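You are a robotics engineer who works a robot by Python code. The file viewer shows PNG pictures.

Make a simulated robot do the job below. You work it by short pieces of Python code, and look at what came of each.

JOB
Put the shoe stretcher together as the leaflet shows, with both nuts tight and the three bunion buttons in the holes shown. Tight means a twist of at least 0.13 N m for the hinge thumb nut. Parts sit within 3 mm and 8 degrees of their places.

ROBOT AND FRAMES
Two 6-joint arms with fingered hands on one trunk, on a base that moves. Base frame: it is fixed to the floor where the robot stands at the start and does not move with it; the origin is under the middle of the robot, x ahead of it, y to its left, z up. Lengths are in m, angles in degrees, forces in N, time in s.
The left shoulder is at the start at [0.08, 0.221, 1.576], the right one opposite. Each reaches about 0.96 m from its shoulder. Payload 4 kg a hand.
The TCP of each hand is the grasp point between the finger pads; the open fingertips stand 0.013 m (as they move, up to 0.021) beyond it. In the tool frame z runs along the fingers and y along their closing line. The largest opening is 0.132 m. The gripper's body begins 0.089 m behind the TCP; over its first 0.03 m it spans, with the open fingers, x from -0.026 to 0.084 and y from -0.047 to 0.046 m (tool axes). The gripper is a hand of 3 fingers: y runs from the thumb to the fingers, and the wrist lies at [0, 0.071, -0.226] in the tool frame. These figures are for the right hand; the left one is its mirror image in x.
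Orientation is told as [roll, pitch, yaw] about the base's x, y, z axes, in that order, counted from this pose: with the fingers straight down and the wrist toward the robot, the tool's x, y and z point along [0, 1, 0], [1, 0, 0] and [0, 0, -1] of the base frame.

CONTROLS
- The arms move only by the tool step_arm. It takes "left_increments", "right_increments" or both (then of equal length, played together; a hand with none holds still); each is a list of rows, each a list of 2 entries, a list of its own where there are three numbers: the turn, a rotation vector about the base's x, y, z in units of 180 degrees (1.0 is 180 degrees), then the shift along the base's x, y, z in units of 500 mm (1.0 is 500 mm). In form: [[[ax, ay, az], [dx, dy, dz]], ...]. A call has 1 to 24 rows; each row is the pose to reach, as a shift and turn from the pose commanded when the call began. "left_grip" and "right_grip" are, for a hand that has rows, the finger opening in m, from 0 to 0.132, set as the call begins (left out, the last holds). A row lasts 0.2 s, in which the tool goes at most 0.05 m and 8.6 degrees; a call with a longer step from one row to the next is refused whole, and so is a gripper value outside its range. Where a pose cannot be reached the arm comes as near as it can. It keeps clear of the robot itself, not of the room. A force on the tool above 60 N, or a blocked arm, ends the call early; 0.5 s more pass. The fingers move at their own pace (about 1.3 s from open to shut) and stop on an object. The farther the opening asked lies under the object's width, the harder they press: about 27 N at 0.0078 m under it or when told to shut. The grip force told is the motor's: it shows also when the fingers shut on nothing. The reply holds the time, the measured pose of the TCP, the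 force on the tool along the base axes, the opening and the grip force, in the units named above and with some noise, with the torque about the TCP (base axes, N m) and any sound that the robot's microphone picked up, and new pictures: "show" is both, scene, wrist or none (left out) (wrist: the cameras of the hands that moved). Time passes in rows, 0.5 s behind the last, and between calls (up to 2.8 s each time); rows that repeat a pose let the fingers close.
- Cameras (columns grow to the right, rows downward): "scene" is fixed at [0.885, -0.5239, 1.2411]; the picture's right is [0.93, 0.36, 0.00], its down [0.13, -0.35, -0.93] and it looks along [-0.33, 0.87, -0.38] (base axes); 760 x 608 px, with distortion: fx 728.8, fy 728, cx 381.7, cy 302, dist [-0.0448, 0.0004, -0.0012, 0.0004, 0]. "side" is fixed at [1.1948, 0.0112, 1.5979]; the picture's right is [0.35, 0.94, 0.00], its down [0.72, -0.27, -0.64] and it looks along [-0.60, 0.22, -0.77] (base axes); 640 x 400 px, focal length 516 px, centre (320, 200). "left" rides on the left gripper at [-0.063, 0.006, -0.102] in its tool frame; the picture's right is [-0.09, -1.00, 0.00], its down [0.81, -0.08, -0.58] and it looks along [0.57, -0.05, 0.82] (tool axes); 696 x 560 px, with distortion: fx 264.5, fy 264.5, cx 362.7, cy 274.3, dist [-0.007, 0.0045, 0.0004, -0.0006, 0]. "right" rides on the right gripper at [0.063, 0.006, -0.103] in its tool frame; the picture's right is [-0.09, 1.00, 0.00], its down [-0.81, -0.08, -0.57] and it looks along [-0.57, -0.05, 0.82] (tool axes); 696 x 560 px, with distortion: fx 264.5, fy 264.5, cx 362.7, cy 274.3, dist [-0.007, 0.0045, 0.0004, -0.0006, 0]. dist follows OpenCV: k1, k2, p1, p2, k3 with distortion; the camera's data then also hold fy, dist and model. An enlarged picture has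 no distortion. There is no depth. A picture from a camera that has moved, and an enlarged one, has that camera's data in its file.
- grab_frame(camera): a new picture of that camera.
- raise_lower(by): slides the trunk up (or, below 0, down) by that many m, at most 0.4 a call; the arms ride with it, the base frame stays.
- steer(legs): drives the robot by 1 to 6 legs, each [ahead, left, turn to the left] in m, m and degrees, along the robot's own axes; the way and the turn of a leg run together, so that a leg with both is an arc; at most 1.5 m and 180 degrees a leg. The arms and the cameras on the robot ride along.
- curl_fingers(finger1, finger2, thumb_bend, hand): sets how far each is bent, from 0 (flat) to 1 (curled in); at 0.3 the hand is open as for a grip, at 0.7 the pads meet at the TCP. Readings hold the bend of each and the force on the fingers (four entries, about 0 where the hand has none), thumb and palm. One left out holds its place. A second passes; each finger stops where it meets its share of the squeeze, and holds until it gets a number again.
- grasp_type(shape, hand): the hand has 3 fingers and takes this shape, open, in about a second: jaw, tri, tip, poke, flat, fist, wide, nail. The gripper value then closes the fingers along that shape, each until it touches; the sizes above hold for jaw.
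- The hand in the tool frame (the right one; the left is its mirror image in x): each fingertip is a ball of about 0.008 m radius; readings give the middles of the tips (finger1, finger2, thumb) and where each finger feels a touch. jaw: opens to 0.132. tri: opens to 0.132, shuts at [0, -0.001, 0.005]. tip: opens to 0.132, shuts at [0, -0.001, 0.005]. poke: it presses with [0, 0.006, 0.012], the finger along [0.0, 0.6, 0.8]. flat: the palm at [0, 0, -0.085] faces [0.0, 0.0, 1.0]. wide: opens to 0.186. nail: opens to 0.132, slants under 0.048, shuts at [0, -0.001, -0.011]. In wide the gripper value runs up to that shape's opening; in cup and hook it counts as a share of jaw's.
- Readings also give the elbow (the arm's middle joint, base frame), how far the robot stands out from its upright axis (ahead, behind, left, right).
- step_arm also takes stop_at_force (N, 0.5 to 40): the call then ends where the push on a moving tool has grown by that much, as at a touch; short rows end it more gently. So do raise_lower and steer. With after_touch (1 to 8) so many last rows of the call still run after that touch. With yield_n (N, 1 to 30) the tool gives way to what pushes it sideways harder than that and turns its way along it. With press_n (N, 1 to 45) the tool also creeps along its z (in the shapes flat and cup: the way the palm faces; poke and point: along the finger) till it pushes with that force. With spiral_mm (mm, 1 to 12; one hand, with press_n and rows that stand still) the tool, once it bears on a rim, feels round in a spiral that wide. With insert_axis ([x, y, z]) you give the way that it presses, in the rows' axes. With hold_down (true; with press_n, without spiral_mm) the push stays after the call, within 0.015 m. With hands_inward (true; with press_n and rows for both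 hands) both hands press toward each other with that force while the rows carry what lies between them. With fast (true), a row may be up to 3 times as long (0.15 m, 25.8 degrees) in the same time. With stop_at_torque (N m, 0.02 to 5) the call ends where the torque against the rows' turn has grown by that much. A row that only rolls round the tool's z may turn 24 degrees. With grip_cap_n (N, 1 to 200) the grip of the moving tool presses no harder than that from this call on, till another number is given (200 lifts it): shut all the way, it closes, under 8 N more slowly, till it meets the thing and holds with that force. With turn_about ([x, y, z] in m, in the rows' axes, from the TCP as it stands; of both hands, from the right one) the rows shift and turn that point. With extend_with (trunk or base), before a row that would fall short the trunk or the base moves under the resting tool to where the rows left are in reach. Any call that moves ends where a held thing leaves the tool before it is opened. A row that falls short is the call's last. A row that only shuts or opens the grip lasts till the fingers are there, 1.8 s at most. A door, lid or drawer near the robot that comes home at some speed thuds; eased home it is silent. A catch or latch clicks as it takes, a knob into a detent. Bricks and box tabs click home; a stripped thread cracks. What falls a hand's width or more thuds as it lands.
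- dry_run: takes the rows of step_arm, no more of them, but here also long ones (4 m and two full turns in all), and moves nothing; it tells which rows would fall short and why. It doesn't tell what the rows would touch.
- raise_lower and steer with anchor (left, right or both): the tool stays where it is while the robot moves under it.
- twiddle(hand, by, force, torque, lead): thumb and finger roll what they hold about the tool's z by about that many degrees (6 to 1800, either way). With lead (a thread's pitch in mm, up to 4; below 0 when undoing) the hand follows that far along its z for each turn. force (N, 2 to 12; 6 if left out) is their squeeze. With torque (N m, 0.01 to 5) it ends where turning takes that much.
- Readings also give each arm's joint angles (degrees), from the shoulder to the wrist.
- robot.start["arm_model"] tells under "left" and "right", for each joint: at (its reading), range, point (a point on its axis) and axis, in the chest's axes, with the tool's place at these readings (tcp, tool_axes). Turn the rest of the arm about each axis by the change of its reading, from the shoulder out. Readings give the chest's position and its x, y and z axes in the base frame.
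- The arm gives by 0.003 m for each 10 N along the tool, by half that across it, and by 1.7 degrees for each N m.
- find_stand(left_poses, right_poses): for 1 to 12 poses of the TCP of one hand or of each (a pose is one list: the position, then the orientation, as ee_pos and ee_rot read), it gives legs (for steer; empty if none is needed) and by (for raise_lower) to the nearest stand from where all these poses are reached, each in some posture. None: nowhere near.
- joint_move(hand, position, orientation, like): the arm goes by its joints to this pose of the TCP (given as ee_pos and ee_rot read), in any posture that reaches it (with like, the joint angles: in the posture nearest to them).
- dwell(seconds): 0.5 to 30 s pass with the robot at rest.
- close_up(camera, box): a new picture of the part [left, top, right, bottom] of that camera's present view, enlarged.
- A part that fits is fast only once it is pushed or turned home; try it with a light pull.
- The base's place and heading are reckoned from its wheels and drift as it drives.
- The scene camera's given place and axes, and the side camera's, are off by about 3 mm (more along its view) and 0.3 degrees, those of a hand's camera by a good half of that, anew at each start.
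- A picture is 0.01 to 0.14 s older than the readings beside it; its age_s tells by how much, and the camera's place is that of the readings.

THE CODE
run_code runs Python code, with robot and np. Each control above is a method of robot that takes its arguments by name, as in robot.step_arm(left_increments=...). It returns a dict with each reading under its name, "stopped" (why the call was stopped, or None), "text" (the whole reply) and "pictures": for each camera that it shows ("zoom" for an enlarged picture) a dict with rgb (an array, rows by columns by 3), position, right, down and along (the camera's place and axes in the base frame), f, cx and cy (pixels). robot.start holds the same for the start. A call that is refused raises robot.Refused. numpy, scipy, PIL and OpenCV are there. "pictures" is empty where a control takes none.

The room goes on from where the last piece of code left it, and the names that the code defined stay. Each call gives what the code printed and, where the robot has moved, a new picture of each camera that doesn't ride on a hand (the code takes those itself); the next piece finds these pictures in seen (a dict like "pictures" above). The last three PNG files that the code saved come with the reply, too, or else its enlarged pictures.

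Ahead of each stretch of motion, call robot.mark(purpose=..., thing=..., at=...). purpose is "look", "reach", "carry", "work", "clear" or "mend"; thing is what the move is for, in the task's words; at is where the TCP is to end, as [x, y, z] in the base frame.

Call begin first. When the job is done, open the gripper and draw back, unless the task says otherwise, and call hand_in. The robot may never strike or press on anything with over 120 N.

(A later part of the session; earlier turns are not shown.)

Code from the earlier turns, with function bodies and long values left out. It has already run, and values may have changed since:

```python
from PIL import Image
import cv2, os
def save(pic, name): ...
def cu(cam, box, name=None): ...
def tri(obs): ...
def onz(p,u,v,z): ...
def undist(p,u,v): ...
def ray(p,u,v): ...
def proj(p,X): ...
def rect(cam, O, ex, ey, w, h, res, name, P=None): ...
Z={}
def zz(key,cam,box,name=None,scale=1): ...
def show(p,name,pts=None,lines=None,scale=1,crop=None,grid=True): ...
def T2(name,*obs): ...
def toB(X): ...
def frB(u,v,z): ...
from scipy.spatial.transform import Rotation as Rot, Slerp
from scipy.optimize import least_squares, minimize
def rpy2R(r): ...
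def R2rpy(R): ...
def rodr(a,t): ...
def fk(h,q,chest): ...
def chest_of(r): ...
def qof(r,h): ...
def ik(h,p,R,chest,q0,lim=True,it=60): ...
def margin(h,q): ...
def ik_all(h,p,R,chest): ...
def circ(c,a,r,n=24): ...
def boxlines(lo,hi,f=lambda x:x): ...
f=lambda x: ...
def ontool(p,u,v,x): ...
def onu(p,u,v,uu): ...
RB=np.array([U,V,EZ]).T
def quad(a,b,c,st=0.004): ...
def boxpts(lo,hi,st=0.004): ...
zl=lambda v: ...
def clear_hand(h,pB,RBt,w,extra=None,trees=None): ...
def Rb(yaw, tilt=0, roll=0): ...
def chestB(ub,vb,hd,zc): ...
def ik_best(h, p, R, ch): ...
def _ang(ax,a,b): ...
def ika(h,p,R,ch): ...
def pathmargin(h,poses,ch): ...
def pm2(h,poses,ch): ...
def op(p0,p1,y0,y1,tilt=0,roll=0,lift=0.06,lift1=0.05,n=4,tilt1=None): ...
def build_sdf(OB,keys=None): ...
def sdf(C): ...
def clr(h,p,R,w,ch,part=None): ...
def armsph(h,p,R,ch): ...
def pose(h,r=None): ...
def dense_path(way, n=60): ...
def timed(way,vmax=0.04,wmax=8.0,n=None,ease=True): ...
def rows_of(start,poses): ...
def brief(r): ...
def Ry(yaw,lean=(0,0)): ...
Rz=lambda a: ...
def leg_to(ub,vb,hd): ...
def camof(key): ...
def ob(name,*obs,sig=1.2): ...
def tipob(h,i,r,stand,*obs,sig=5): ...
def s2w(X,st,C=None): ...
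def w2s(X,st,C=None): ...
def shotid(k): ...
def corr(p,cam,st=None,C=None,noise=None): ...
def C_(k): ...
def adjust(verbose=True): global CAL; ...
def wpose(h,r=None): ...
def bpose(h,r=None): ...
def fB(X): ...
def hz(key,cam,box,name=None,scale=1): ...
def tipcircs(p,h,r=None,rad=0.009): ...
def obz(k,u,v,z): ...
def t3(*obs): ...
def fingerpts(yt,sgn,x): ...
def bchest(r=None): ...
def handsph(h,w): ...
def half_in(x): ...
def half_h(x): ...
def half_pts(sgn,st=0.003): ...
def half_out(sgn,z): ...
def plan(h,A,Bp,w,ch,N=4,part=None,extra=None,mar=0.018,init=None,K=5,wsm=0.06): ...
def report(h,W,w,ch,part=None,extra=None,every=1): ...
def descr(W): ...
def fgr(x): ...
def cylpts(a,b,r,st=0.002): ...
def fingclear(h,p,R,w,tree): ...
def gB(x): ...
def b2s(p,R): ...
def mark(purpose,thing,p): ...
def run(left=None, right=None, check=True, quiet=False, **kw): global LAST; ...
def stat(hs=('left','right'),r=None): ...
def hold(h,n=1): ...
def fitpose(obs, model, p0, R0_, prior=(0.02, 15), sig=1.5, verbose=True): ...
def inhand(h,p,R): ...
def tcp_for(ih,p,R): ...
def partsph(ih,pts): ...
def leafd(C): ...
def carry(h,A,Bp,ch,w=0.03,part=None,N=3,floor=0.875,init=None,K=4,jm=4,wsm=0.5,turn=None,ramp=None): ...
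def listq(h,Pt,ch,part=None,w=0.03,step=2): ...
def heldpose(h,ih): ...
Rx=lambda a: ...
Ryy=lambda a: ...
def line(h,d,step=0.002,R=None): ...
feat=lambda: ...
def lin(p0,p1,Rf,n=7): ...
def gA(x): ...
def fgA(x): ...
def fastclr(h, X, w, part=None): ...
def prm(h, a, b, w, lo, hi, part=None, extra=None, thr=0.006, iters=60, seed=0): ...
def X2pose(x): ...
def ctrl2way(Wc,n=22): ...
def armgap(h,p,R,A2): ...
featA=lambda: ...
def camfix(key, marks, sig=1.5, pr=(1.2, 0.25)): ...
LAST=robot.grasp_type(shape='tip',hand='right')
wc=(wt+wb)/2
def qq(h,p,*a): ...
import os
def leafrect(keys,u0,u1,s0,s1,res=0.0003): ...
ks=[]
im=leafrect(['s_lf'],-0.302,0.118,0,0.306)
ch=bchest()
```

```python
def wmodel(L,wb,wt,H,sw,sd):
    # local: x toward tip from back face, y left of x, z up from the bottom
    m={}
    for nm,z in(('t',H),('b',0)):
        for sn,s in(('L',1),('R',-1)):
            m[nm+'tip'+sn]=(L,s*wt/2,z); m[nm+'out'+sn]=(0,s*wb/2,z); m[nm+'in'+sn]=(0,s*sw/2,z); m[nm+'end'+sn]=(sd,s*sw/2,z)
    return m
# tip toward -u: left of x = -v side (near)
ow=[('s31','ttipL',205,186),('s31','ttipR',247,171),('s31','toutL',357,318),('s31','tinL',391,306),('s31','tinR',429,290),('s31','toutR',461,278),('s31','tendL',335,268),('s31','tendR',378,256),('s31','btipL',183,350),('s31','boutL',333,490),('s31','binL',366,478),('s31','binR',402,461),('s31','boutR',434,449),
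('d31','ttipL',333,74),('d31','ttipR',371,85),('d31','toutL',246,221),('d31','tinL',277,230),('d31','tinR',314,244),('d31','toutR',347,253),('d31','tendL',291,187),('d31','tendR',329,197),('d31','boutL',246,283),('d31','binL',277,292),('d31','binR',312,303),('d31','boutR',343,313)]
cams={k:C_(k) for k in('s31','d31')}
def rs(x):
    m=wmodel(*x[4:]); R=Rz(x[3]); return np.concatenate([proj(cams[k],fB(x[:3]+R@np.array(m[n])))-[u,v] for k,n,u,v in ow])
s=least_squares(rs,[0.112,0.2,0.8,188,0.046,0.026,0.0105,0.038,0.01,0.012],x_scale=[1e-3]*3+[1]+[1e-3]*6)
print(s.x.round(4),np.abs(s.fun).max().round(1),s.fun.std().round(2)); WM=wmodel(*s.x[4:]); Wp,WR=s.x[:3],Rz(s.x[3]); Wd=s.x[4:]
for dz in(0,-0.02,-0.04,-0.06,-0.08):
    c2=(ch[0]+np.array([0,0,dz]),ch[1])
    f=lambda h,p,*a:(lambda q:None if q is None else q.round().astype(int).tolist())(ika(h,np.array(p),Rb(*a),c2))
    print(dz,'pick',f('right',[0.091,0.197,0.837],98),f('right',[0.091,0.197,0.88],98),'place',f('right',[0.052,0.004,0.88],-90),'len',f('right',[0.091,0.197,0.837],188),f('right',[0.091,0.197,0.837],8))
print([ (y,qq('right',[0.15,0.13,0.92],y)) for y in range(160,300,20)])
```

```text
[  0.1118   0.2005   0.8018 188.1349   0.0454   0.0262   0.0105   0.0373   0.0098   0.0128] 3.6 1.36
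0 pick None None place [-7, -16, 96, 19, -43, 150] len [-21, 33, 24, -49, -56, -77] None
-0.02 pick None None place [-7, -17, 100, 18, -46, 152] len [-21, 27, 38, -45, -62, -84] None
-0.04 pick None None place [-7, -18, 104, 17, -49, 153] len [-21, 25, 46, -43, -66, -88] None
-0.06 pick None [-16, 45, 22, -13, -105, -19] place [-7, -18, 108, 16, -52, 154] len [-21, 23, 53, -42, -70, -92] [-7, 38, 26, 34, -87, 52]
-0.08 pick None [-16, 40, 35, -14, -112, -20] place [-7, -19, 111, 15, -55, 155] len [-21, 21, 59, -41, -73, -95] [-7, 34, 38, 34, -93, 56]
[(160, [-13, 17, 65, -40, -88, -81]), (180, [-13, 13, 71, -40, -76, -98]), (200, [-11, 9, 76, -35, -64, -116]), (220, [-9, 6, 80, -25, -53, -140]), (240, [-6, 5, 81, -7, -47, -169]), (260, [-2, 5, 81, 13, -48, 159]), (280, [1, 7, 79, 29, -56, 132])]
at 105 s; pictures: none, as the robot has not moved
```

```python
yawof=lambda R:np.degrees(np.arctan2(R[1,1],R[0,1]))
pL,RL=bpose('left'); A=(pL+[-0.003,0,0.04],RL); Bp=(np.array([-0.292,0.047,0.905]),Rb(35))
wl=[(pL,RL)]+carry('left',A,Bp,ch,w=0.0,N=3,floor=0.88,turn=126)
PL=timed(wl,0.04,8.0); print(len(PL)); listq('left',PL,ch,w=0.0,step=2)
# wedge grasp
gW=Wp+WR@np.array([0.020,0,Wd[3]-0.006+0.005]); print('gW',gW)
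pR,RR_=bpose('right'); hov=(gW+[0,0,0.03],Rb(-81.9))
wr=carry('right',(pR,RR_),hov,ch,w=0.05,N=6,floor=0.857,turn=-242,K=3)
PR=timed(wr,0.04,11.5,n=24); listq('right',PR,ch,w=0.05,step=1)
```

```text
21
0 [ 0.028 -0.006  0.871] yaw -91 [-0.11 -0.  ] [-59.  11.  65. -42. -71. -80.] low 0.856 clr 0.020
2 [ 0.009 -0.004  0.897] yaw -83 [-0.2   0.03] [-57.   5.  78. -38. -76. -77.] low 0.881 clr 0.020
4 [-0.039  0.004  0.899] yaw -72 [-0.36  0.06] [-53.  -6.  89. -34. -75. -67.] low 0.883 clr 0.020
6 [-0.084  0.011  0.899] yaw -60 [-0.48  0.04] [-48. -14.  96. -30. -73. -56.] low 0.884 clr 0.020
8 [-0.127  0.018  0.898] yaw -47 [-0.57 -0.02] [-44. -21. 101. -25. -70. -45.] low 0.882 clr 0.020
10 [-0.168  0.025  0.898] yaw -32 [-0.59 -0.09] [-39. -26. 104. -21. -71. -36.] low 0.881 clr 0.020
12 [-0.207  0.031  0.897] yaw -14 [-0.55 -0.17] [-34. -29. 106. -17. -77. -28.] low 0.880 clr 0.020
14 [-0.237  0.037  0.897] yaw 3 [-0.44 -0.19] [-29. -28. 108. -13. -87. -23.] low 0.880 clr 0.020
16 [-0.262  0.041  0.899] yaw 16 [-0.27 -0.15] [ -25.  -24.  106.  -11. -102.  -20.] low 0.883 clr 0.020
18 [-0.283  0.045  0.902] yaw 28 [-0.1  -0.07] [ -20.  -19.  103.   -9. -116.  -15.] low 0.887 clr 0.020
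20 [-0.292  0.047  0.905] yaw 35 [0. 0.] [ -18.  -15.   99.   -7. -123.  -12.] low 0.891 clr 0.020
gW [0.092  0.1977 0.838 ]
0 [0.268 0.048 0.957] yaw 155 [-0.  0.] [  4.  12.  79. -40. -86. -95.] low 0.943 clr 0.020
1 [0.262 0.054 0.952] yaw 146 [-0.  0.] [  3.  14.  75. -40. -91. -87.] low 0.938 clr 0.020
2 [0.255 0.062 0.946] yaw 135 [0.   0.01] [  2.  18.  69. -39. -97. -77.] low 0.932 clr 0.020
3 [0.248 0.07  0.941] yaw 125 [0.   0.01] [   1.   21.   64.  -36. -102.  -66.] low 0.927 clr 0.020
4 [0.24  0.078 0.935] yaw 114 [0.01 0.01] [   1.   24.   58.  -32. -106.  -55.] low 0.921 clr 0.020
5 [0.233 0.086 0.93 ] yaw 103 [0.01 0.01] [   1.   27.   52.  -27. -109.  -44.] low 0.916 clr 0.020
6 [0.225 0.093 0.925] yaw 92 [0.01 0.01] [   1.   30.   45.  -21. -111.  -33.] low 0.910 clr 0.020
7 [0.218 0.101 0.92 ] yaw 82 [0.01 0.01] [   1.   33.   40.  -14. -111.  -21.] low 0.905 clr 0.020
8 [0.21  0.108 0.915] yaw 71 [0.01 0.01] [   2.   36.   34.   -7. -110.  -10.] low 0.901 clr 0.020
9 [0.202 0.115 0.911] yaw 60 [0.01 0.  ] [   2.   38.   29.    0. -108.   -0.] low 0.897 clr 0.020
10 [0.194 0.121 0.907] yaw 50 [0.01 0.  ] [   2.   39.   26.    7. -105.   10.] low 0.893 clr 0.020
11 [0.186 0.128 0.903] yaw 39 [0.01 0.  ] [   3.   39.   26.   14. -103.   19.] low 0.889 clr 0.020
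12 [0.178 0.134 0.9  ] yaw 28 [ 0.01 -0.  ] [   3.   38.   27.   20. -101.   29.] low 0.885 clr 0.020
13 [0.17  0.141 0.896] yaw 17 [ 0.01 -0.  ] [  3.  36.  31.  26. -98.  38.] low 0.882 clr 0.020
14 [0.161 0.147 0.893] yaw 7 [ 0.01 -0.  ] [  3.  33.  35.  31. -94.  48.] low 0.879 clr 0.020
15 [0.153 0.153 0.89 ] yaw -4 [ 0.01 -0.  ] [  2.  30.  39.  36. -90.  57.] low 0.875 clr 0.020
16 [0.145 0.16  0.887] yaw -15 [ 0.01 -0.01] [  2.  27.  43.  39. -84.  67.] low 0.872 clr 0.020
17 [0.136 0.166 0.883] yaw -26 [ 0.01 -0.  ] [  1.  25.  47.  41. -78.  76.] low 0.869 clr 0.020
18 [0.128 0.172 0.88 ] yaw -36 [ 0. -0.] [ -1.  22.  50.  42. -71.  86.] low 0.866 clr 0.020
19 [0.119 0.178 0.877] yaw -47 [ 0. -0.] [ -2.  20.  53.  42. -63.  96.] low 0.863 clr 0.020
20 [0.111 0.184 0.875] yaw -58 [ 0. -0.] [ -4.  18.  55.  40. -56. 107.] low 0.860 clr 0.020
21 [0.103 0.19  0.872] yaw -68 [ 0. -0.] [ -7.  17.  57.  36. -48. 119.] low 0.858 clr 0.020
22 [0.096 0.195 0.869] yaw -77 [ 0. -0.] [ -9.  17.  57.  30. -42. 131.] low 0.855 clr 0.020
23 [0.092 0.198 0.868] yaw -82 [ 0. -0.] [-10.  16.  57.  26. -40. 139.] low 0.854 clr 0.020
at 105 s; pictures: none, as the robot has not moved
```

```python
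pL,RL=bpose('left'); A=(pL+[-0.003,0,0.035],Rz(3)@RL); Bp=(np.array([-0.45,0.17,1.025]),Rb(185))
init=[(np.array([-0.02,0.015,0.895]),Rb(-45,0,-4)),(np.array([-0.07,0.04,0.895]),Rb(0,0,-6)),(np.array([-0.13,0.065,0.895]),Rb(45,0,-8)),(np.array([-0.20,0.09,0.915]),Rb(90,0,-5)),(np.array([-0.28,0.115,0.97]),Rb(125)),(np.array([-0.37,0.145,1.015]),Rb(158))]
wl=[(pL,RL)]+carry('left',A,Bp,ch,w=0.0,floor=0.878,init=init,K=3)
PL=timed(wl,0.045,13.0,n=24); listq('left',PL,ch,w=0.0,step=1)
A2,_=armsph('left',*Bp,ch); S=handsph('left',0.13); A2=np.vstack([A2,np.c_[Bp[0]+S[:,:3]@Bp[1].T,S[:,3]]])
for y in(0,-30,-60): print('gap',y,armgap('right',np.array([-0.297,0.047,0.815]),Rb(y),A2),armgap('right',np.array([-0.297,0.047,0.88]),Rb(y),A2),qq('right',[-0.297,0.047,0.815],y))
st=np.array([[np.linalg.norm(b[0]-a[0]),np.degrees(Rot.from_matrix(b[1]@a[1].T).magnitude())] for a,b in zip([(pL,RL)]+PL[:-1],PL)]); print(st.max(0))
```

```text
0 [ 0.027 -0.006  0.873] yaw -89 [-0.11 -0.  ] [-59.  11.  65. -42. -73. -79.] low 0.858 clr 0.020
1 [ 0.02  -0.006  0.893] yaw -82 [-0.13 -0.01] [-59.   9.  71. -41. -79. -76.] low 0.878 clr 0.020
2 [-0.     0.002  0.899] yaw -70 [-0.17 -0.02] [-57.   7.  76. -38. -86. -67.] low 0.884 clr 0.020
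3 [-0.026  0.012  0.903] yaw -58 [-0.21 -0.03] [-55.   4.  80. -36. -91. -59.] low 0.887 clr 0.020
4 [-0.049  0.021  0.907] yaw -46 [-0.24 -0.06] [-53.   1.  85. -33. -96. -50.] low 0.892 clr 0.020
5 [-0.07   0.029  0.913] yaw -34 [-0.27 -0.09] [ -50.   -2.   88.  -29. -100.  -42.] low 0.897 clr 0.020
6 [-0.092  0.037  0.918] yaw -21 [-0.28 -0.13] [ -48.   -4.   92.  -25. -104.  -33.] low 0.903 clr 0.020
7 [-0.113  0.045  0.924] yaw -9 [-0.29 -0.17] [ -45.   -7.   96.  -20. -107.  -24.] low 0.908 clr 0.020
8 [-0.135  0.053  0.929] yaw 4 [-0.29 -0.21] [ -41.   -9.   99.  -15. -109.  -15.] low 0.913 clr 0.020
9 [-0.157  0.061  0.935] yaw 17 [-0.27 -0.25] [ -37.  -12.  103.  -10. -110.   -6.] low 0.919 clr 0.020
10 [-0.178  0.069  0.941] yaw 30 [-0.25 -0.28] [ -32.  -14.  106.   -5. -111.    2.] low 0.925 clr 0.020
11 [-0.2    0.077  0.947] yaw 43 [-0.22 -0.31] [ -27.  -16.  108.   -0. -111.   10.] low 0.930 clr 0.020
12 [-0.222  0.085  0.953] yaw 57 [-0.18 -0.32] [ -22.  -18.  111.    4. -111.   18.] low 0.937 clr 0.020
13 [-0.243  0.093  0.96 ] yaw 70 [-0.15 -0.33] [ -16.  -19.  113.    9. -111.   25.] low 0.943 clr 0.020
14 [-0.265  0.102  0.966] yaw 83 [-0.1  -0.33] [  -9.  -21.  115.   13. -110.   31.] low 0.950 clr 0.020
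15 [-0.287  0.11   0.973] yaw 96 [-0.06 -0.32] [  -2.  -21.  117.   17. -110.   37.] low 0.956 clr 0.020
16 [-0.309  0.118  0.979] yaw 109 [-0.02 -0.3 ] [   5.  -22.  118.   21. -110.   43.] low 0.963 clr 0.020
17 [-0.331  0.126  0.986] yaw 121 [ 0.01 -0.26] [  12.  -22.  119.   25. -111.   49.] low 0.971 clr 0.020
18 [-0.353  0.134  0.993] yaw 134 [ 0.03 -0.22] [  20.  -21.  120.   29. -111.   56.] low 0.978 clr 0.020
19 [-0.376  0.143  1.   ] yaw 146 [ 0.04 -0.17] [  27.  -20.  120.   32. -111.   63.] low 0.985 clr 0.020
20 [-0.398  0.151  1.008] yaw 158 [ 0.04 -0.12] [  33.  -19.  120.   36. -111.   70.] low 0.993 clr 0.020
21 [-0.421  0.159  1.015] yaw 170 [ 0.03 -0.06] [  39.  -17.  119.   39. -111.   78.] low 1.001 clr 0.020
22 [-0.44   0.166  1.021] yaw 180 [ 0.01 -0.02] [  44.  -15.  119.   41. -110.   85.] low 1.007 clr 0.020
23 [-0.45   0.17   1.025] yaw -175 [0. 0.] [  47.  -14.  118.   42. -110.   89.] low 1.011 clr 0.020
gap 0 0.10906429379902405 0.08058520195477692 [-55, 11, 55, 44, -54, 95]
gap -30 0.11678015704441756 0.09777921107611477 [-59, 6, 61, 32, -35, 131]
gap -60 0.11323774860934488 0.0872926262780601 [-65, 5, 63, -10, -28, -166]
[ 0.0277 12.6053]
at 105 s; pictures: none, as the robot has not moved
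```

```python
mark('clear','toe half',PL[-1][0])
run(left=PL,fast=True,grip_cap_n=200)
zz('s32','scene',[335,400,515,570],'a.png'); zz('d32','side',[170,240,310,335],'b.png')
```

```text
t 111.4 stopped: None
  left [-0.4521  0.1678  1.0247] yaw -175.1 lean [-0.     0.002] F [0.4 0.7 0.1] M [-0.01  0.01  0.01] w 0.0001 g 27.5 q [  47.  -15.  119.   42. -110.   88.]
at 111 s; pictures: scene, side, a.png, b.png
```

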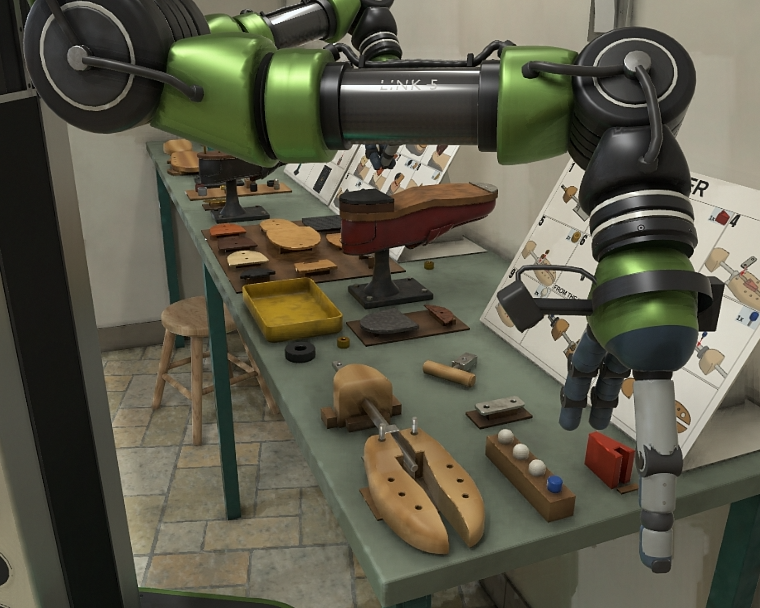

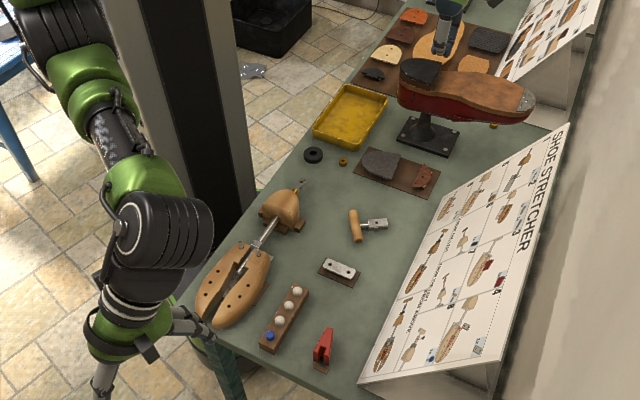

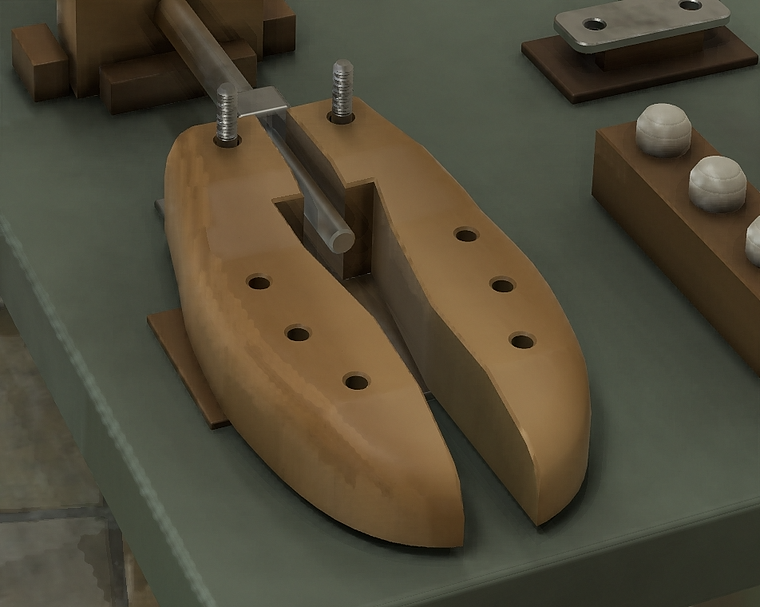

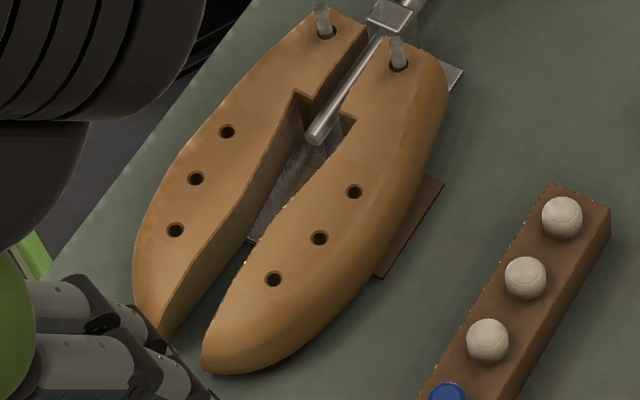

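```python
for n,a,b in [('rodend',(343,241),(314,135)),('pA',(227,88),(322,8)),('pB',(343,65),(395,39)),('cornA',(272,201),(293,89)),('cornB',(377,178),(358,117)),
 ('A1',(259,281),(227,131)),('A2',(298,332),(196,178)),('A3',(357,380),(176,230)),('B1',(466,234),(354,191)),('B2',(502,285),(320,238)),('B3',(523,340),(274,279)),('holeA',(228,140),(326,31)),('holeB',(342,117),(398,64))]:
    X,r=t3(('s32',)+a,('d32',)+b); print(n,X.round(4),np.round(r,1))
ch=bchest()
mark('reach','red wedge',gW)
run(right=PR,fast=True,right_grip=0.05)
hz('r33','right',[200,100,520,360],'a.png'); zz('s33','scene',[550,380,680,510],'b.png'); zz('d33','side',[275,300,385,380],'c.png')
```

```text
rodend [0.0404 0.0051 0.8264] [0.8 0.8]
pA [-0.0002 -0.013   0.8553] [0.1 0.1]
pB [0.     0.0225 0.8558] [0.4 0.4]
cornA [ 0.0292 -0.0111  0.8357] [0. 0.]
cornB [0.0292 0.0205 0.8361] [0.5 0.5]
A1 [ 0.0565 -0.0262  0.8313] [0. 0.]
A2 [ 0.0804 -0.025   0.8312] [0. 0.]
A3 [ 0.1035 -0.0187  0.8311] [0.1 0.1]
B1 [0.0569 0.0351 0.8314] [0.1 0.1]
B2 [0.0807 0.034  0.8308] [0. 0.]
B3 [0.1042 0.0278 0.8313] [0. 0.]
holeA [ 0.0002 -0.0129  0.8386] [0.2 0.2]
holeB [0.0007 0.0226 0.8386] [0.2 0.2]
t 117.4 stopped: None
  right [0.0921 0.1962 0.8683] yaw -81.9 lean [-0. -0.] F [-0.2  0.3  0.3] M [-0.02  0.03  0.06] w 0.0501 g 0.1 q [-10.  15.  59.  26. -40. 139.]
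at 117 s; pictures: scene, side, a.png, b.png, c.png
```

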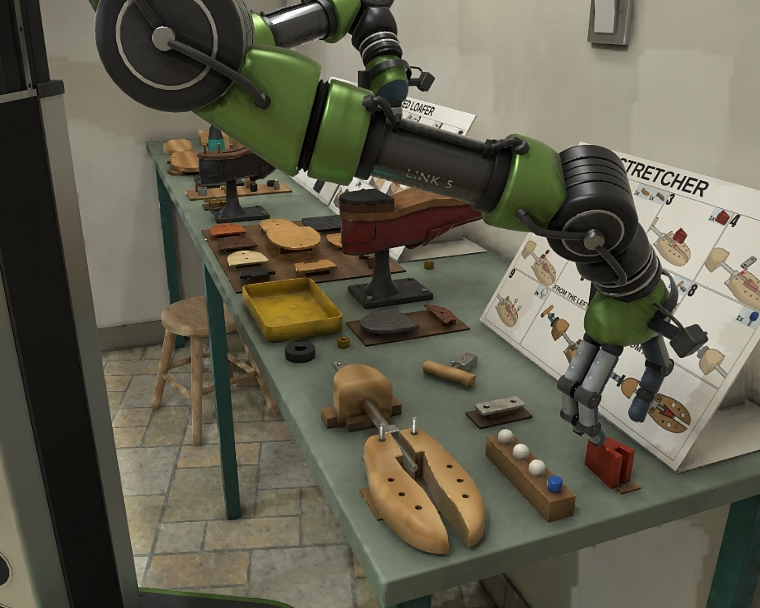

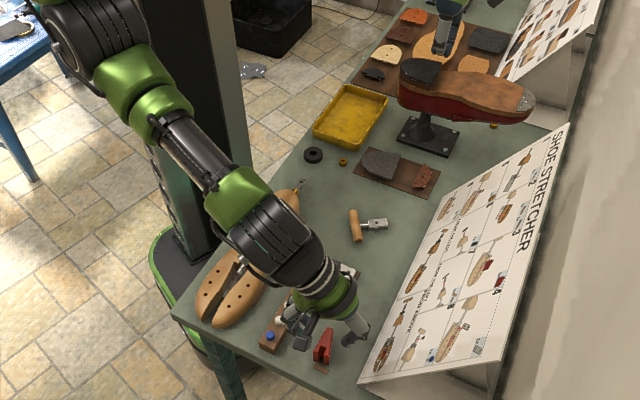

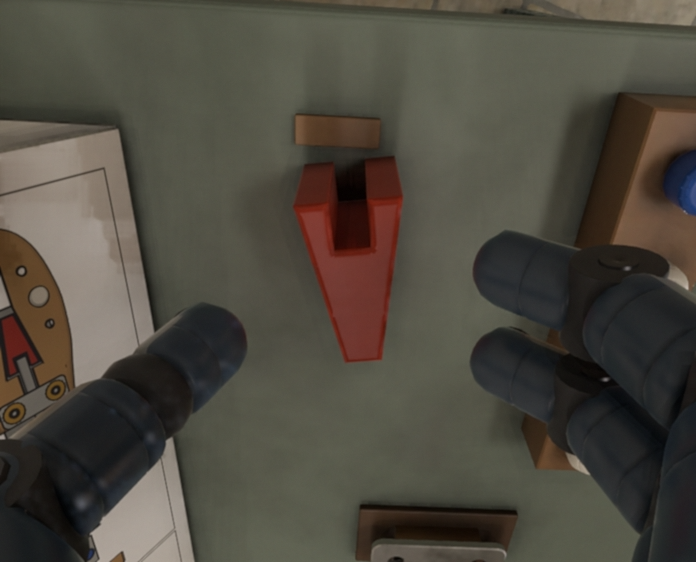

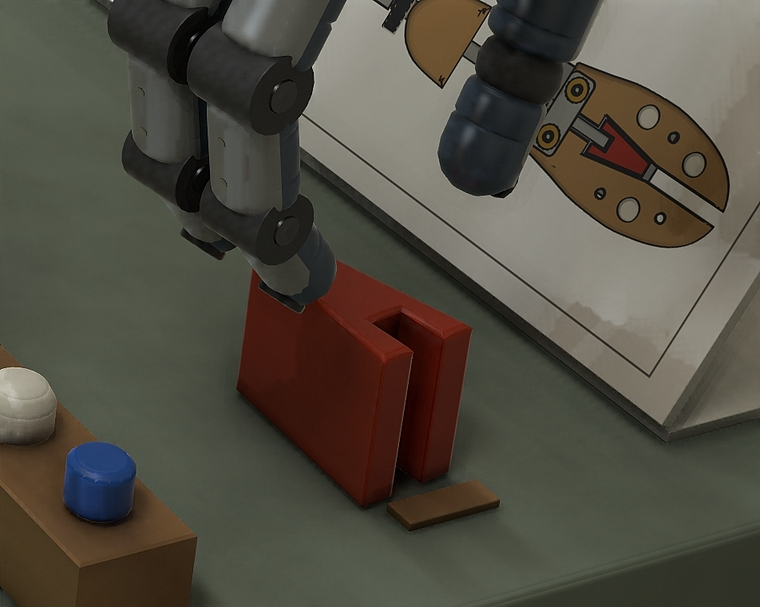

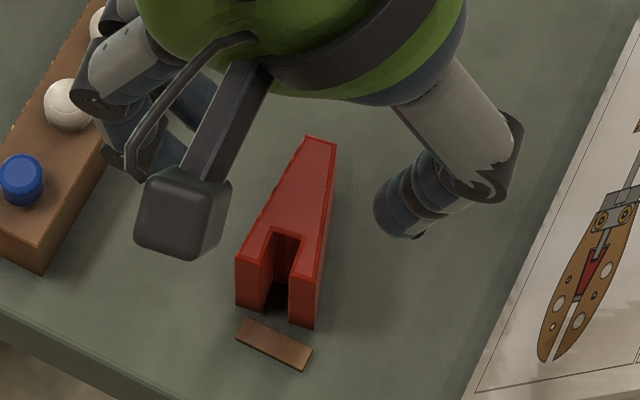

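```python
o=[('r33','toutR',294,206),('r33','toutL',403,199),('r33','tendR',332,252),('r33','tendL',373,249),('r33','ttipR',345,361),('r33','ttipL',382,359),('r33','boutR',304,166),('r33','boutL',395,156)]
p1,R1=fitpose(o,WM,Wp,WR,prior=(0.003,2))
print(Wp, LAST['right_fingertips'])
g2=p1+R1@np.array([0.020,0,Wd[3]-0.001]); print('g2',g2,'gW',gW, bpose('right')[0])
for k in('s33','d33','r33'):
    T,cs=tipcircs(C_(k),'right'); show(C_(k),{'s':'a','d':'b','r':'c'}[k[0]]+'.png',lines=cs,pts=[fB(Wp+WR@np.array(v)) for v in WM.values()])
```

```text
fit p [0.1133 0.2009 0.8017] rpy [  -0.2   -0.5 -172.1] sd [0.44 0.29 0.91 0.55 0.51 0.43] res 1.6
[0.1118 0.2005 0.8018] [[0.0117, 0.0332, 0.0042], [-0.0118, 0.0327, 0.0052], [0.0005, -0.0347, 0.0037]]
g2 [0.0938 0.1981 0.8381] gW [0.092  0.1977 0.838 ] [0.0921 0.1962 0.8683]
at 117 s; pictures: a.png, b.png, c.png
```

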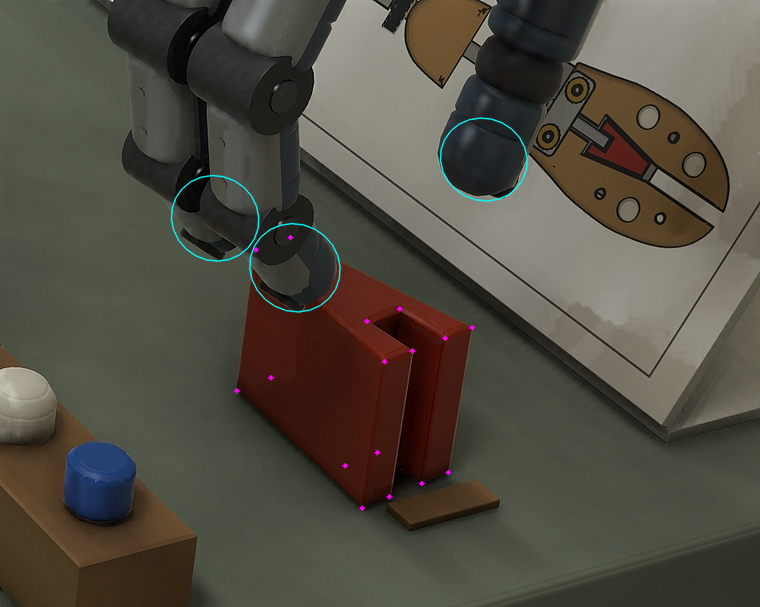

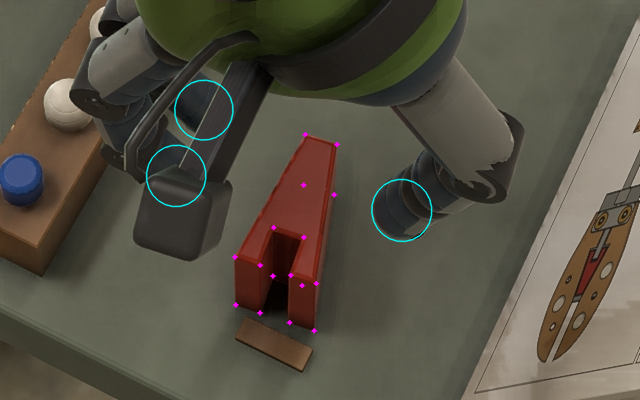

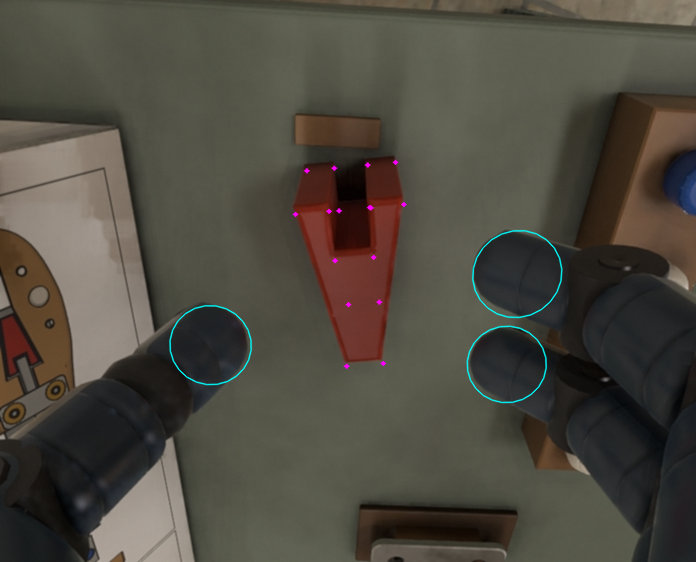

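```python
tg=np.array([0.0925,0.1985,0.838])
P=timed([bpose('right'),(tg,Rb(-85))],0.012,3)
run(right=P+[P[-1]],right_grip=0.04,stop_at_force=6)
if LAST['stopped'] is None:
    run(right=hold('right',6),right_grip=0.0,grip_cap_n=12)
    print(LAST['right_fingertips'],LAST['right_finger forces'])
hz('r34','right',[230,130,490,380],'a.png'); zz('s34','scene',[550,380,680,510],'b.png'); zz('d34','side',[275,300,385,380],'c.png')
```

```text
t 119.1 stopped: None
  right [0.0942 0.1986 0.8374] yaw -84.6 lean [0.003 0.004] F [-0.3  0.9 -0.1] M [-0.01 -0.   -0.02] w 0.0388 g 0.1 q [-10.  19.  49.  28. -33. 138.]
t 121.5 stopped: None
  right [0.0944 0.1987 0.8375] yaw -84.6 lean [0.001 0.004] F [-0.4 -0.  -0.9] M [ 0.02 -0.02 -0.03] w 0.0154 g 12.4 q [-10.  19.  49.  28. -33. 138.]
[[0.012, 0.0164, 0.0056], [-0.0121, 0.0137, 0.0054], [0.0, -0.0172, 0.0038]] [6.6, 5.8, 0.0, 0.0, 12.1, 0.0]
at 122 s; pictures: scene, side, a.png, b.png, c.png
```

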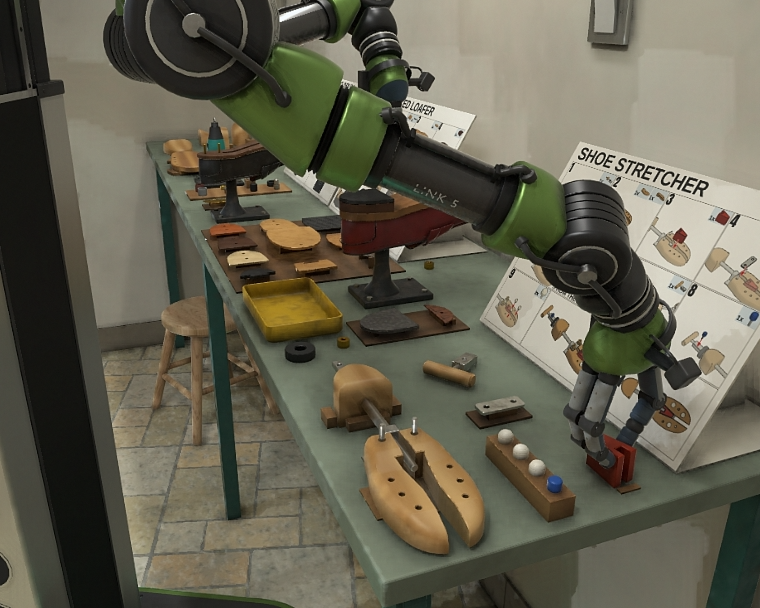

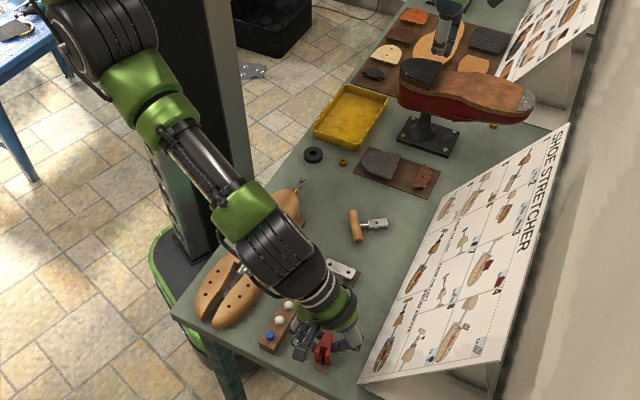

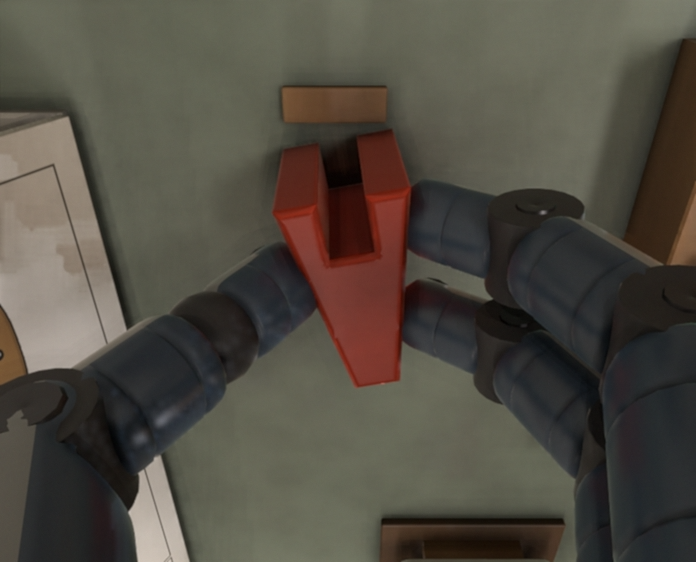

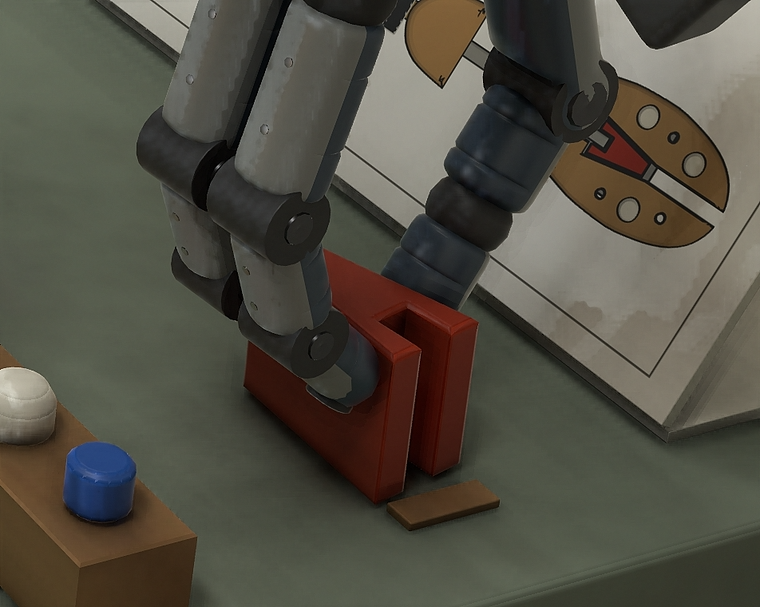

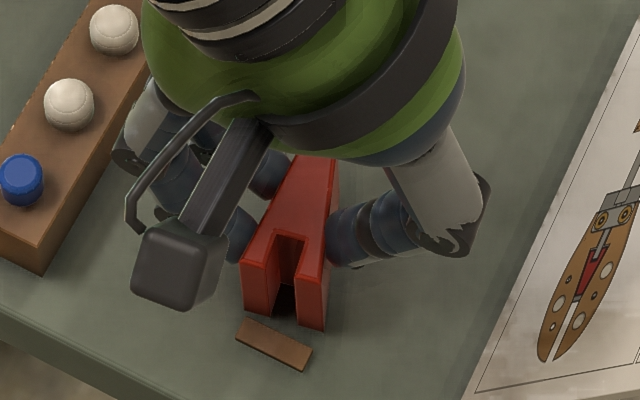

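```python
oh=[('r34','toutR',273,213),('r34','toutL',411,189),('r34','tendR',327,263),('r34','tendL',381,256),('r34','ttipR',356,387),('r34','ttipL',400,380),('r34','boutR',281,150),('r34','boutL',393,129)]
of=[('s34','toutL',389,359),('s34','tinL',421,347),('s34','tinR',449,333),('s34','toutR',479,321),('s34','tendL',371,319),('s34','tendR',407,305),('s34','boutL',373,504),('s34','binL',403,493),('s34','binR',436,476),('s34','boutR',460,465),('s34','btipL',243,386),
('d34','toutL',240,264),('d34','toutR',324,282),('d34','tendL',277,230),('d34','tendR',305,238),('d34','boutL',246,311),('d34','binL',270,318),('d34','binR',298,326),('d34','boutR',323,331)]
ph,Rh=fitpose(oh,WM,Wp,WR,prior=(0.005,8)); pf,Rf=fitpose(of,WM,Wp,WR,prior=(0.005,8))
ihW=inhand('right',pf,Rf); print(ihW[0].round(4), inhand('right',ph,Rh)[0].round(4))
VC=0.0048
Wfin=np.array([0.031,VC,0.803])
for zb,rl in[(0.812,0),(0.83,0),(0.83,4),(0.84,0),(0.84,8)]:
    pT,RT=tcp_for(ihW,np.array([0.031,VC,zb]),Rx(rl)); print(zb,rl,pT.round(4),round(yawof(RT),1),(-RT[:2,2]).round(3),ika('right',pT,RT,ch).round())
```

```text
fit p [0.1141 0.2044 0.8033] rpy [  -2.9   -0.5 -170.2] sd [0.39 0.24 0.61 0.46 0.42 0.36] res 1.9
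fit p [0.1117 0.2039 0.8023] rpy [  -2.5    0.1 -170.4] sd [0.17 0.16 0.17 0.29 0.27 0.4 ] res 2.5
[ 0.0177 -0.0037  0.0352] [ 0.0202 -0.004   0.0342]
0.812 0 [0.0488 0.0056 0.8474] 85.8 [-0.004 -0.046] [ -14.    5.   70.   -6. -111.  -10.]
0.83 0 [0.0488 0.0056 0.8654] 85.8 [-0.004 -0.046] [ -14.    3.   74.   -6. -115.  -10.]
0.83 4 [0.0488 0.0031 0.8653] 85.7 [-0.004 -0.116] [ -13.    0.   78.   -6. -112.  -11.]
0.84 0 [0.0488 0.0056 0.8754] 85.8 [-0.004 -0.046] [ -14.    3.   77.   -6. -117.  -10.]
0.84 8 [0.0488 0.0006 0.8751] 85.7 [-0.004 -0.185] [ -13.   -3.   84.   -5. -110.  -11.]
at 122 s; pictures: none, as the robot has not moved
```

```python
def steps(h,P):
    st=np.array([[np.linalg.norm(b[0]-a[0]),np.degrees(Rot.from_matrix(b[1]@a[1].T).magnitude())] for a,b in zip([bpose(h)]+P[:-1],P)]); return st.max(0).round(3)
ch=bchest()
partW=partsph(ihW,np.array(list(WM.values())))
p0,R0_=bpose('right'); Hv=tcp_for(ihW,np.array([0.031,VC,0.843]),Rx(6))
A=(p0+[-0.002,-0.002,0.045],Rz(8)@R0_); Bp=(Hv[0]+[0,0.004,0.008],Rz(-6)@Rx(2)@Hv[1])
w=[(p0,R0_),(p0+[-0.001,0,0.015],R0_)]+carry('right',A,Bp,ch,w=0.016,part=partW,N=4,floor=0.851,turn=156,K=3,jm=3)+[Hv]
PR=timed(w,0.03,9.5,n=24); listq('right',PR,ch,part=partW,w=0.016,step=1); print(steps('right',PR))
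```

```text
0 [0.094 0.199 0.849] yaw -85 [0. 0.] [-10.  18.  51.  26. -35. 140.] low 0.813 clr 0.020
1 [0.093 0.198 0.869] yaw -81 [0. 0.] [-10.  17.  57.  27. -40. 138.] low 0.833 clr 0.020
2 [0.092 0.195 0.885] yaw -74 [-0.  0.] [ -9.  16.  61.  30. -47. 130.] low 0.849 clr 0.020
3 [0.09  0.188 0.889] yaw -66 [-0.02  0.  ] [ -8.  15.  63.  33. -52. 122.] low 0.853 clr 0.020
4 [0.088 0.177 0.892] yaw -58 [-0.04 -0.  ] [ -8.  14.  66.  35. -57. 114.] low 0.856 clr 0.020
5 [0.085 0.165 0.894] yaw -50 [-0.05 -0.01] [ -7.  12.  68.  36. -62. 107.] low 0.857 clr 0.020
6 [0.083 0.155 0.895] yaw -43 [-0.07 -0.01] [ -7.  11.  69.  37. -67. 100.] low 0.858 clr 0.020
7 [0.081 0.145 0.896] yaw -35 [-0.08 -0.02] [ -6.  11.  70.  37. -72.  93.] low 0.859 clr 0.020
8 [0.078 0.136 0.897] yaw -27 [-0.09 -0.04] [ -6.  10.  72.  37. -77.  87.] low 0.860 clr 0.020
9 [0.076 0.126 0.897] yaw -19 [-0.11 -0.05] [ -6.   9.  73.  36. -81.  80.] low 0.860 clr 0.020
10 [0.074 0.116 0.897] yaw -11 [-0.11 -0.07] [ -6.   8.  74.  35. -86.  74.] low 0.860 clr 0.020
11 [0.072 0.107 0.897] yaw -3 [-0.12 -0.08] [ -6.   8.  75.  33. -90.  68.] low 0.859 clr 0.020
12 [0.069 0.097 0.896] yaw 4 [-0.12 -0.1 ] [ -6.   7.  76.  31. -94.  61.] low 0.858 clr 0.020
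13 [0.067 0.088 0.896] yaw 12 [-0.12 -0.12] [ -7.   6.  77.  29. -97.  55.] low 0.858 clr 0.020
14 [0.065 0.078 0.895] yaw 20 [-0.12 -0.14] [  -7.    5.   78.   26. -101.   48.] low 0.857 clr 0.020
15 [0.063 0.068 0.894] yaw 28 [-0.11 -0.15] [  -8.    4.   79.   23. -103.   41.] low 0.856 clr 0.020
16 [0.061 0.059 0.892] yaw 36 [-0.1  -0.16] [  -8.    3.   80.   20. -106.   34.] low 0.855 clr 0.020
17 [0.058 0.049 0.891] yaw 44 [-0.09 -0.18] [  -9.    2.   81.   16. -108.   27.] low 0.854 clr 0.020
18 [0.056 0.039 0.89 ] yaw 52 [-0.08 -0.18] [  -9.    1.   82.   12. -110.   20.] low 0.853 clr 0.020
19 [0.053 0.028 0.889] yaw 60 [-0.06 -0.19] [ -10.    0.   83.    8. -111.   12.] low 0.853 clr 0.020
20 [0.051 0.018 0.889] yaw 68 [-0.05 -0.19] [ -11.   -1.   85.    4. -112.    5.] low 0.852 clr 0.020
21 [0.049 0.009 0.887] yaw 76 [-0.03 -0.19] [ -12.   -2.   86.   -0. -113.   -2.] low 0.850 clr 0.020
22 [0.049 0.004 0.884] yaw 82 [-0.01 -0.17] [ -12.   -2.   85.   -4. -113.   -8.] low 0.847 clr 0.020
23 [0.049 0.002 0.878] yaw 86 [-0.   -0.15] [ -13.   -2.   83.   -6. -112.  -11.] low 0.842 clr 0.020
[0.02  7.909]
at 122 s; pictures: none, as the robot has not moved
```

```python
mark('carry','red wedge',tcp_for(ihW,np.array([0.031,VC,0.81]),np.eye(3))[0])
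run(right=PR)
hz('r35','right',[230,110,490,380],'a.png'); zz('s35','scene',[360,395,480,515],'b.png'); zz('d35','side',[185,230,295,310],'c.png')
```

```text
t 126.9 stopped: None
  right [0.0479 0.0004 0.8802] yaw 85.5 lean [-0.003 -0.143] F [ 0.5  0.4 -1.3] M [0.01 0.03 0.  ] w 0.0153 g 11.8 q [ -13.   -2.   84.   -6. -113.  -11.]
at 127 s; pictures: scene, side, a.png, b.png, c.png
```

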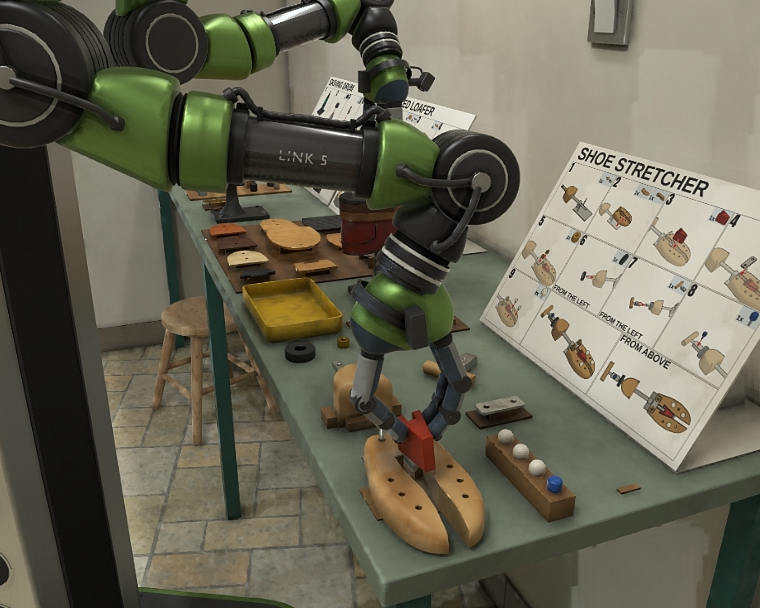

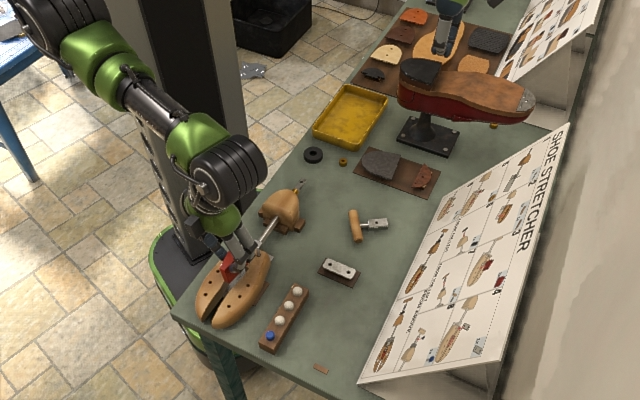

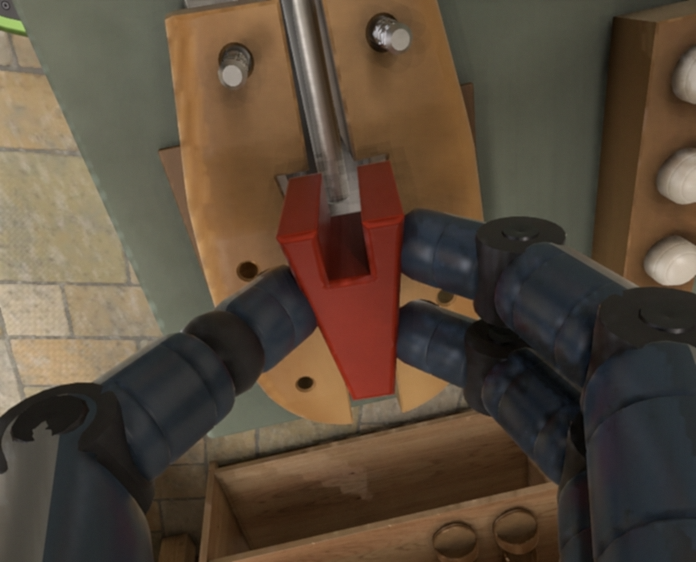

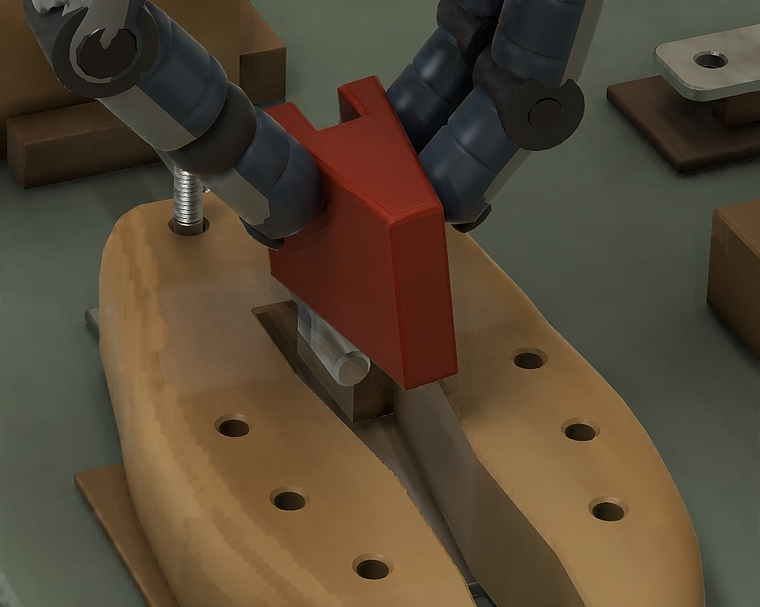

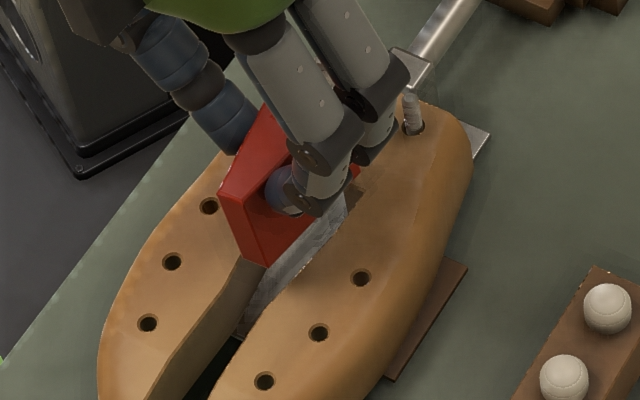

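```python
of=[('s35','ttipR',389,217),('s35','ttipL',444,204),('s35','btipR',407,390),('s35','btipL',457,373),('s35','toutL',376,75),('s35','tinL',338,87),('s35','tinR',293,100),('s35','tendR',318,131),('s35','tendL',363,117),('s35','boutR',271,274),
('d35','ttipR',217,191),('d35','ttipL',243,200),('d35','btipR',243,257),('d35','btipL',267,267),('d35','toutR',263,104),('d35','boutL',361,172)]
pp,Rp=heldpose('right',ihW); print('pred',pp.round(4))
pf,Rf=fitpose(of,WM,pp,Rp,prior=(0.005,4))
camfix('r35',[((-0.0002,-0.013,0.856),233,74),((0,0.0225,0.856),399,39),((0.0565,-0.0262,0.8313),247,271),((0.1035,-0.0187,0.8311),305,383),((0.0292,-0.0111,0.8357),277,175),((0.0292,0.0205,0.8361),389,153)])
oh=[('r35','toutR',277,237),('r35','toutL',404,215),('r35','tendR',326,284),('r35','tendL',374,278),('r35','ttipR',354,400),('r35','ttipL',393,395),('r35','boutR',289,177),('r35','boutL',388,161)]
ph,Rh=fitpose(oh,WM,pp,Rp,prior=(0.005,4))
pa,Ra=fitpose(oh+of,WM,pp,Rp,prior=(0.005,4))
print('rod end',obz('s35',350,369,0.8262).round(4))
```

```text
pred [0.03   0.0032 0.845 ]
fit p [0.0292 0.0056 0.8444] rpy [ 6.8 -0.8  0.6] sd [0.22 0.21 0.2  0.3  0.25 0.24] res 14.3
shot [ 0.91 -1.7   0.09  0.16  0.22 -0.11] res 1.6
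fit p [0.0279 0.0056 0.8449] rpy [ 6.5 -0.8 -0.2] sd [0.41 0.26 0.66 0.49 0.45 0.39] res 1.5
fit p [0.0286 0.0058 0.8439] rpy [ 6.8 -0.9  0.4] sd [0.14 0.15 0.12 0.24 0.22 0.19] res 14.6
rod end [0.0413 0.0046 0.8262]
at 127 s; pictures: none, as the robot has not moved
```

```python
def resid(obs,model,p,R): return [(o[0],o[1],(proj(C_(o[0]),fB(p+R@np.array(model[o[1]])))-o[2:4]).round(0).tolist()) for o in obs]
rr=resid(of+oh,WM,pa,Ra); good=[o for o,r in zip(of+oh,rr) if np.abs(r[2]).max()<8]; print([r for r in rr if np.abs(r[2]).max()>=8])
pa,Ra=fitpose(good,WM,pa,Ra,prior=(0.005,4))
ihW=inhand('right',pa,Ra)
way=[bpose('right')]+[tcp_for(ihW,np.array([0.0315,0.0048,zb]),Rx(rl)) for zb,rl in[(0.839,5),(0.831,2.5),(0.824,0.5),(0.815,0),(0.807,0)]]
P=timed(way,0.003,1.0,ease=False); print(len(P)); listq('right',P,ch,w=0.016,step=3)
```

```text
[('d35', 'toutR', [9.0, -22.0])]
fit p [0.0284 0.0059 0.844 ] rpy [ 6.7 -0.9  0.1] sd [0.14 0.15 0.12 0.24 0.22 0.19] res 2.0
13
0 [0.05  0.    0.878] yaw 85 [ 0.   -0.13] [ -12.   -1.   82.   -6. -113.  -12.] low 0.862 clr 0.020
3 [0.052 0.001 0.87 ] yaw 85 [ 0.01 -0.08] [ -12.    1.   78.   -6. -114.  -12.] low 0.854 clr 0.020
6 [0.052 0.003 0.861] yaw 85 [ 0.01 -0.04] [ -13.    4.   73.   -6. -114.  -11.] low 0.846 clr 0.020
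9 [0.052 0.004 0.852] yaw 85 [ 0.01 -0.03] [ -13.    5.   70.   -6. -113.  -11.] low 0.838 clr 0.020
12 [0.052 0.004 0.843] yaw 85 [ 0.01 -0.03] [ -13.    6.   67.   -6. -111.  -11.] low 0.829 clr 0.020
at 127 s; pictures: none, as the robot has not moved
```

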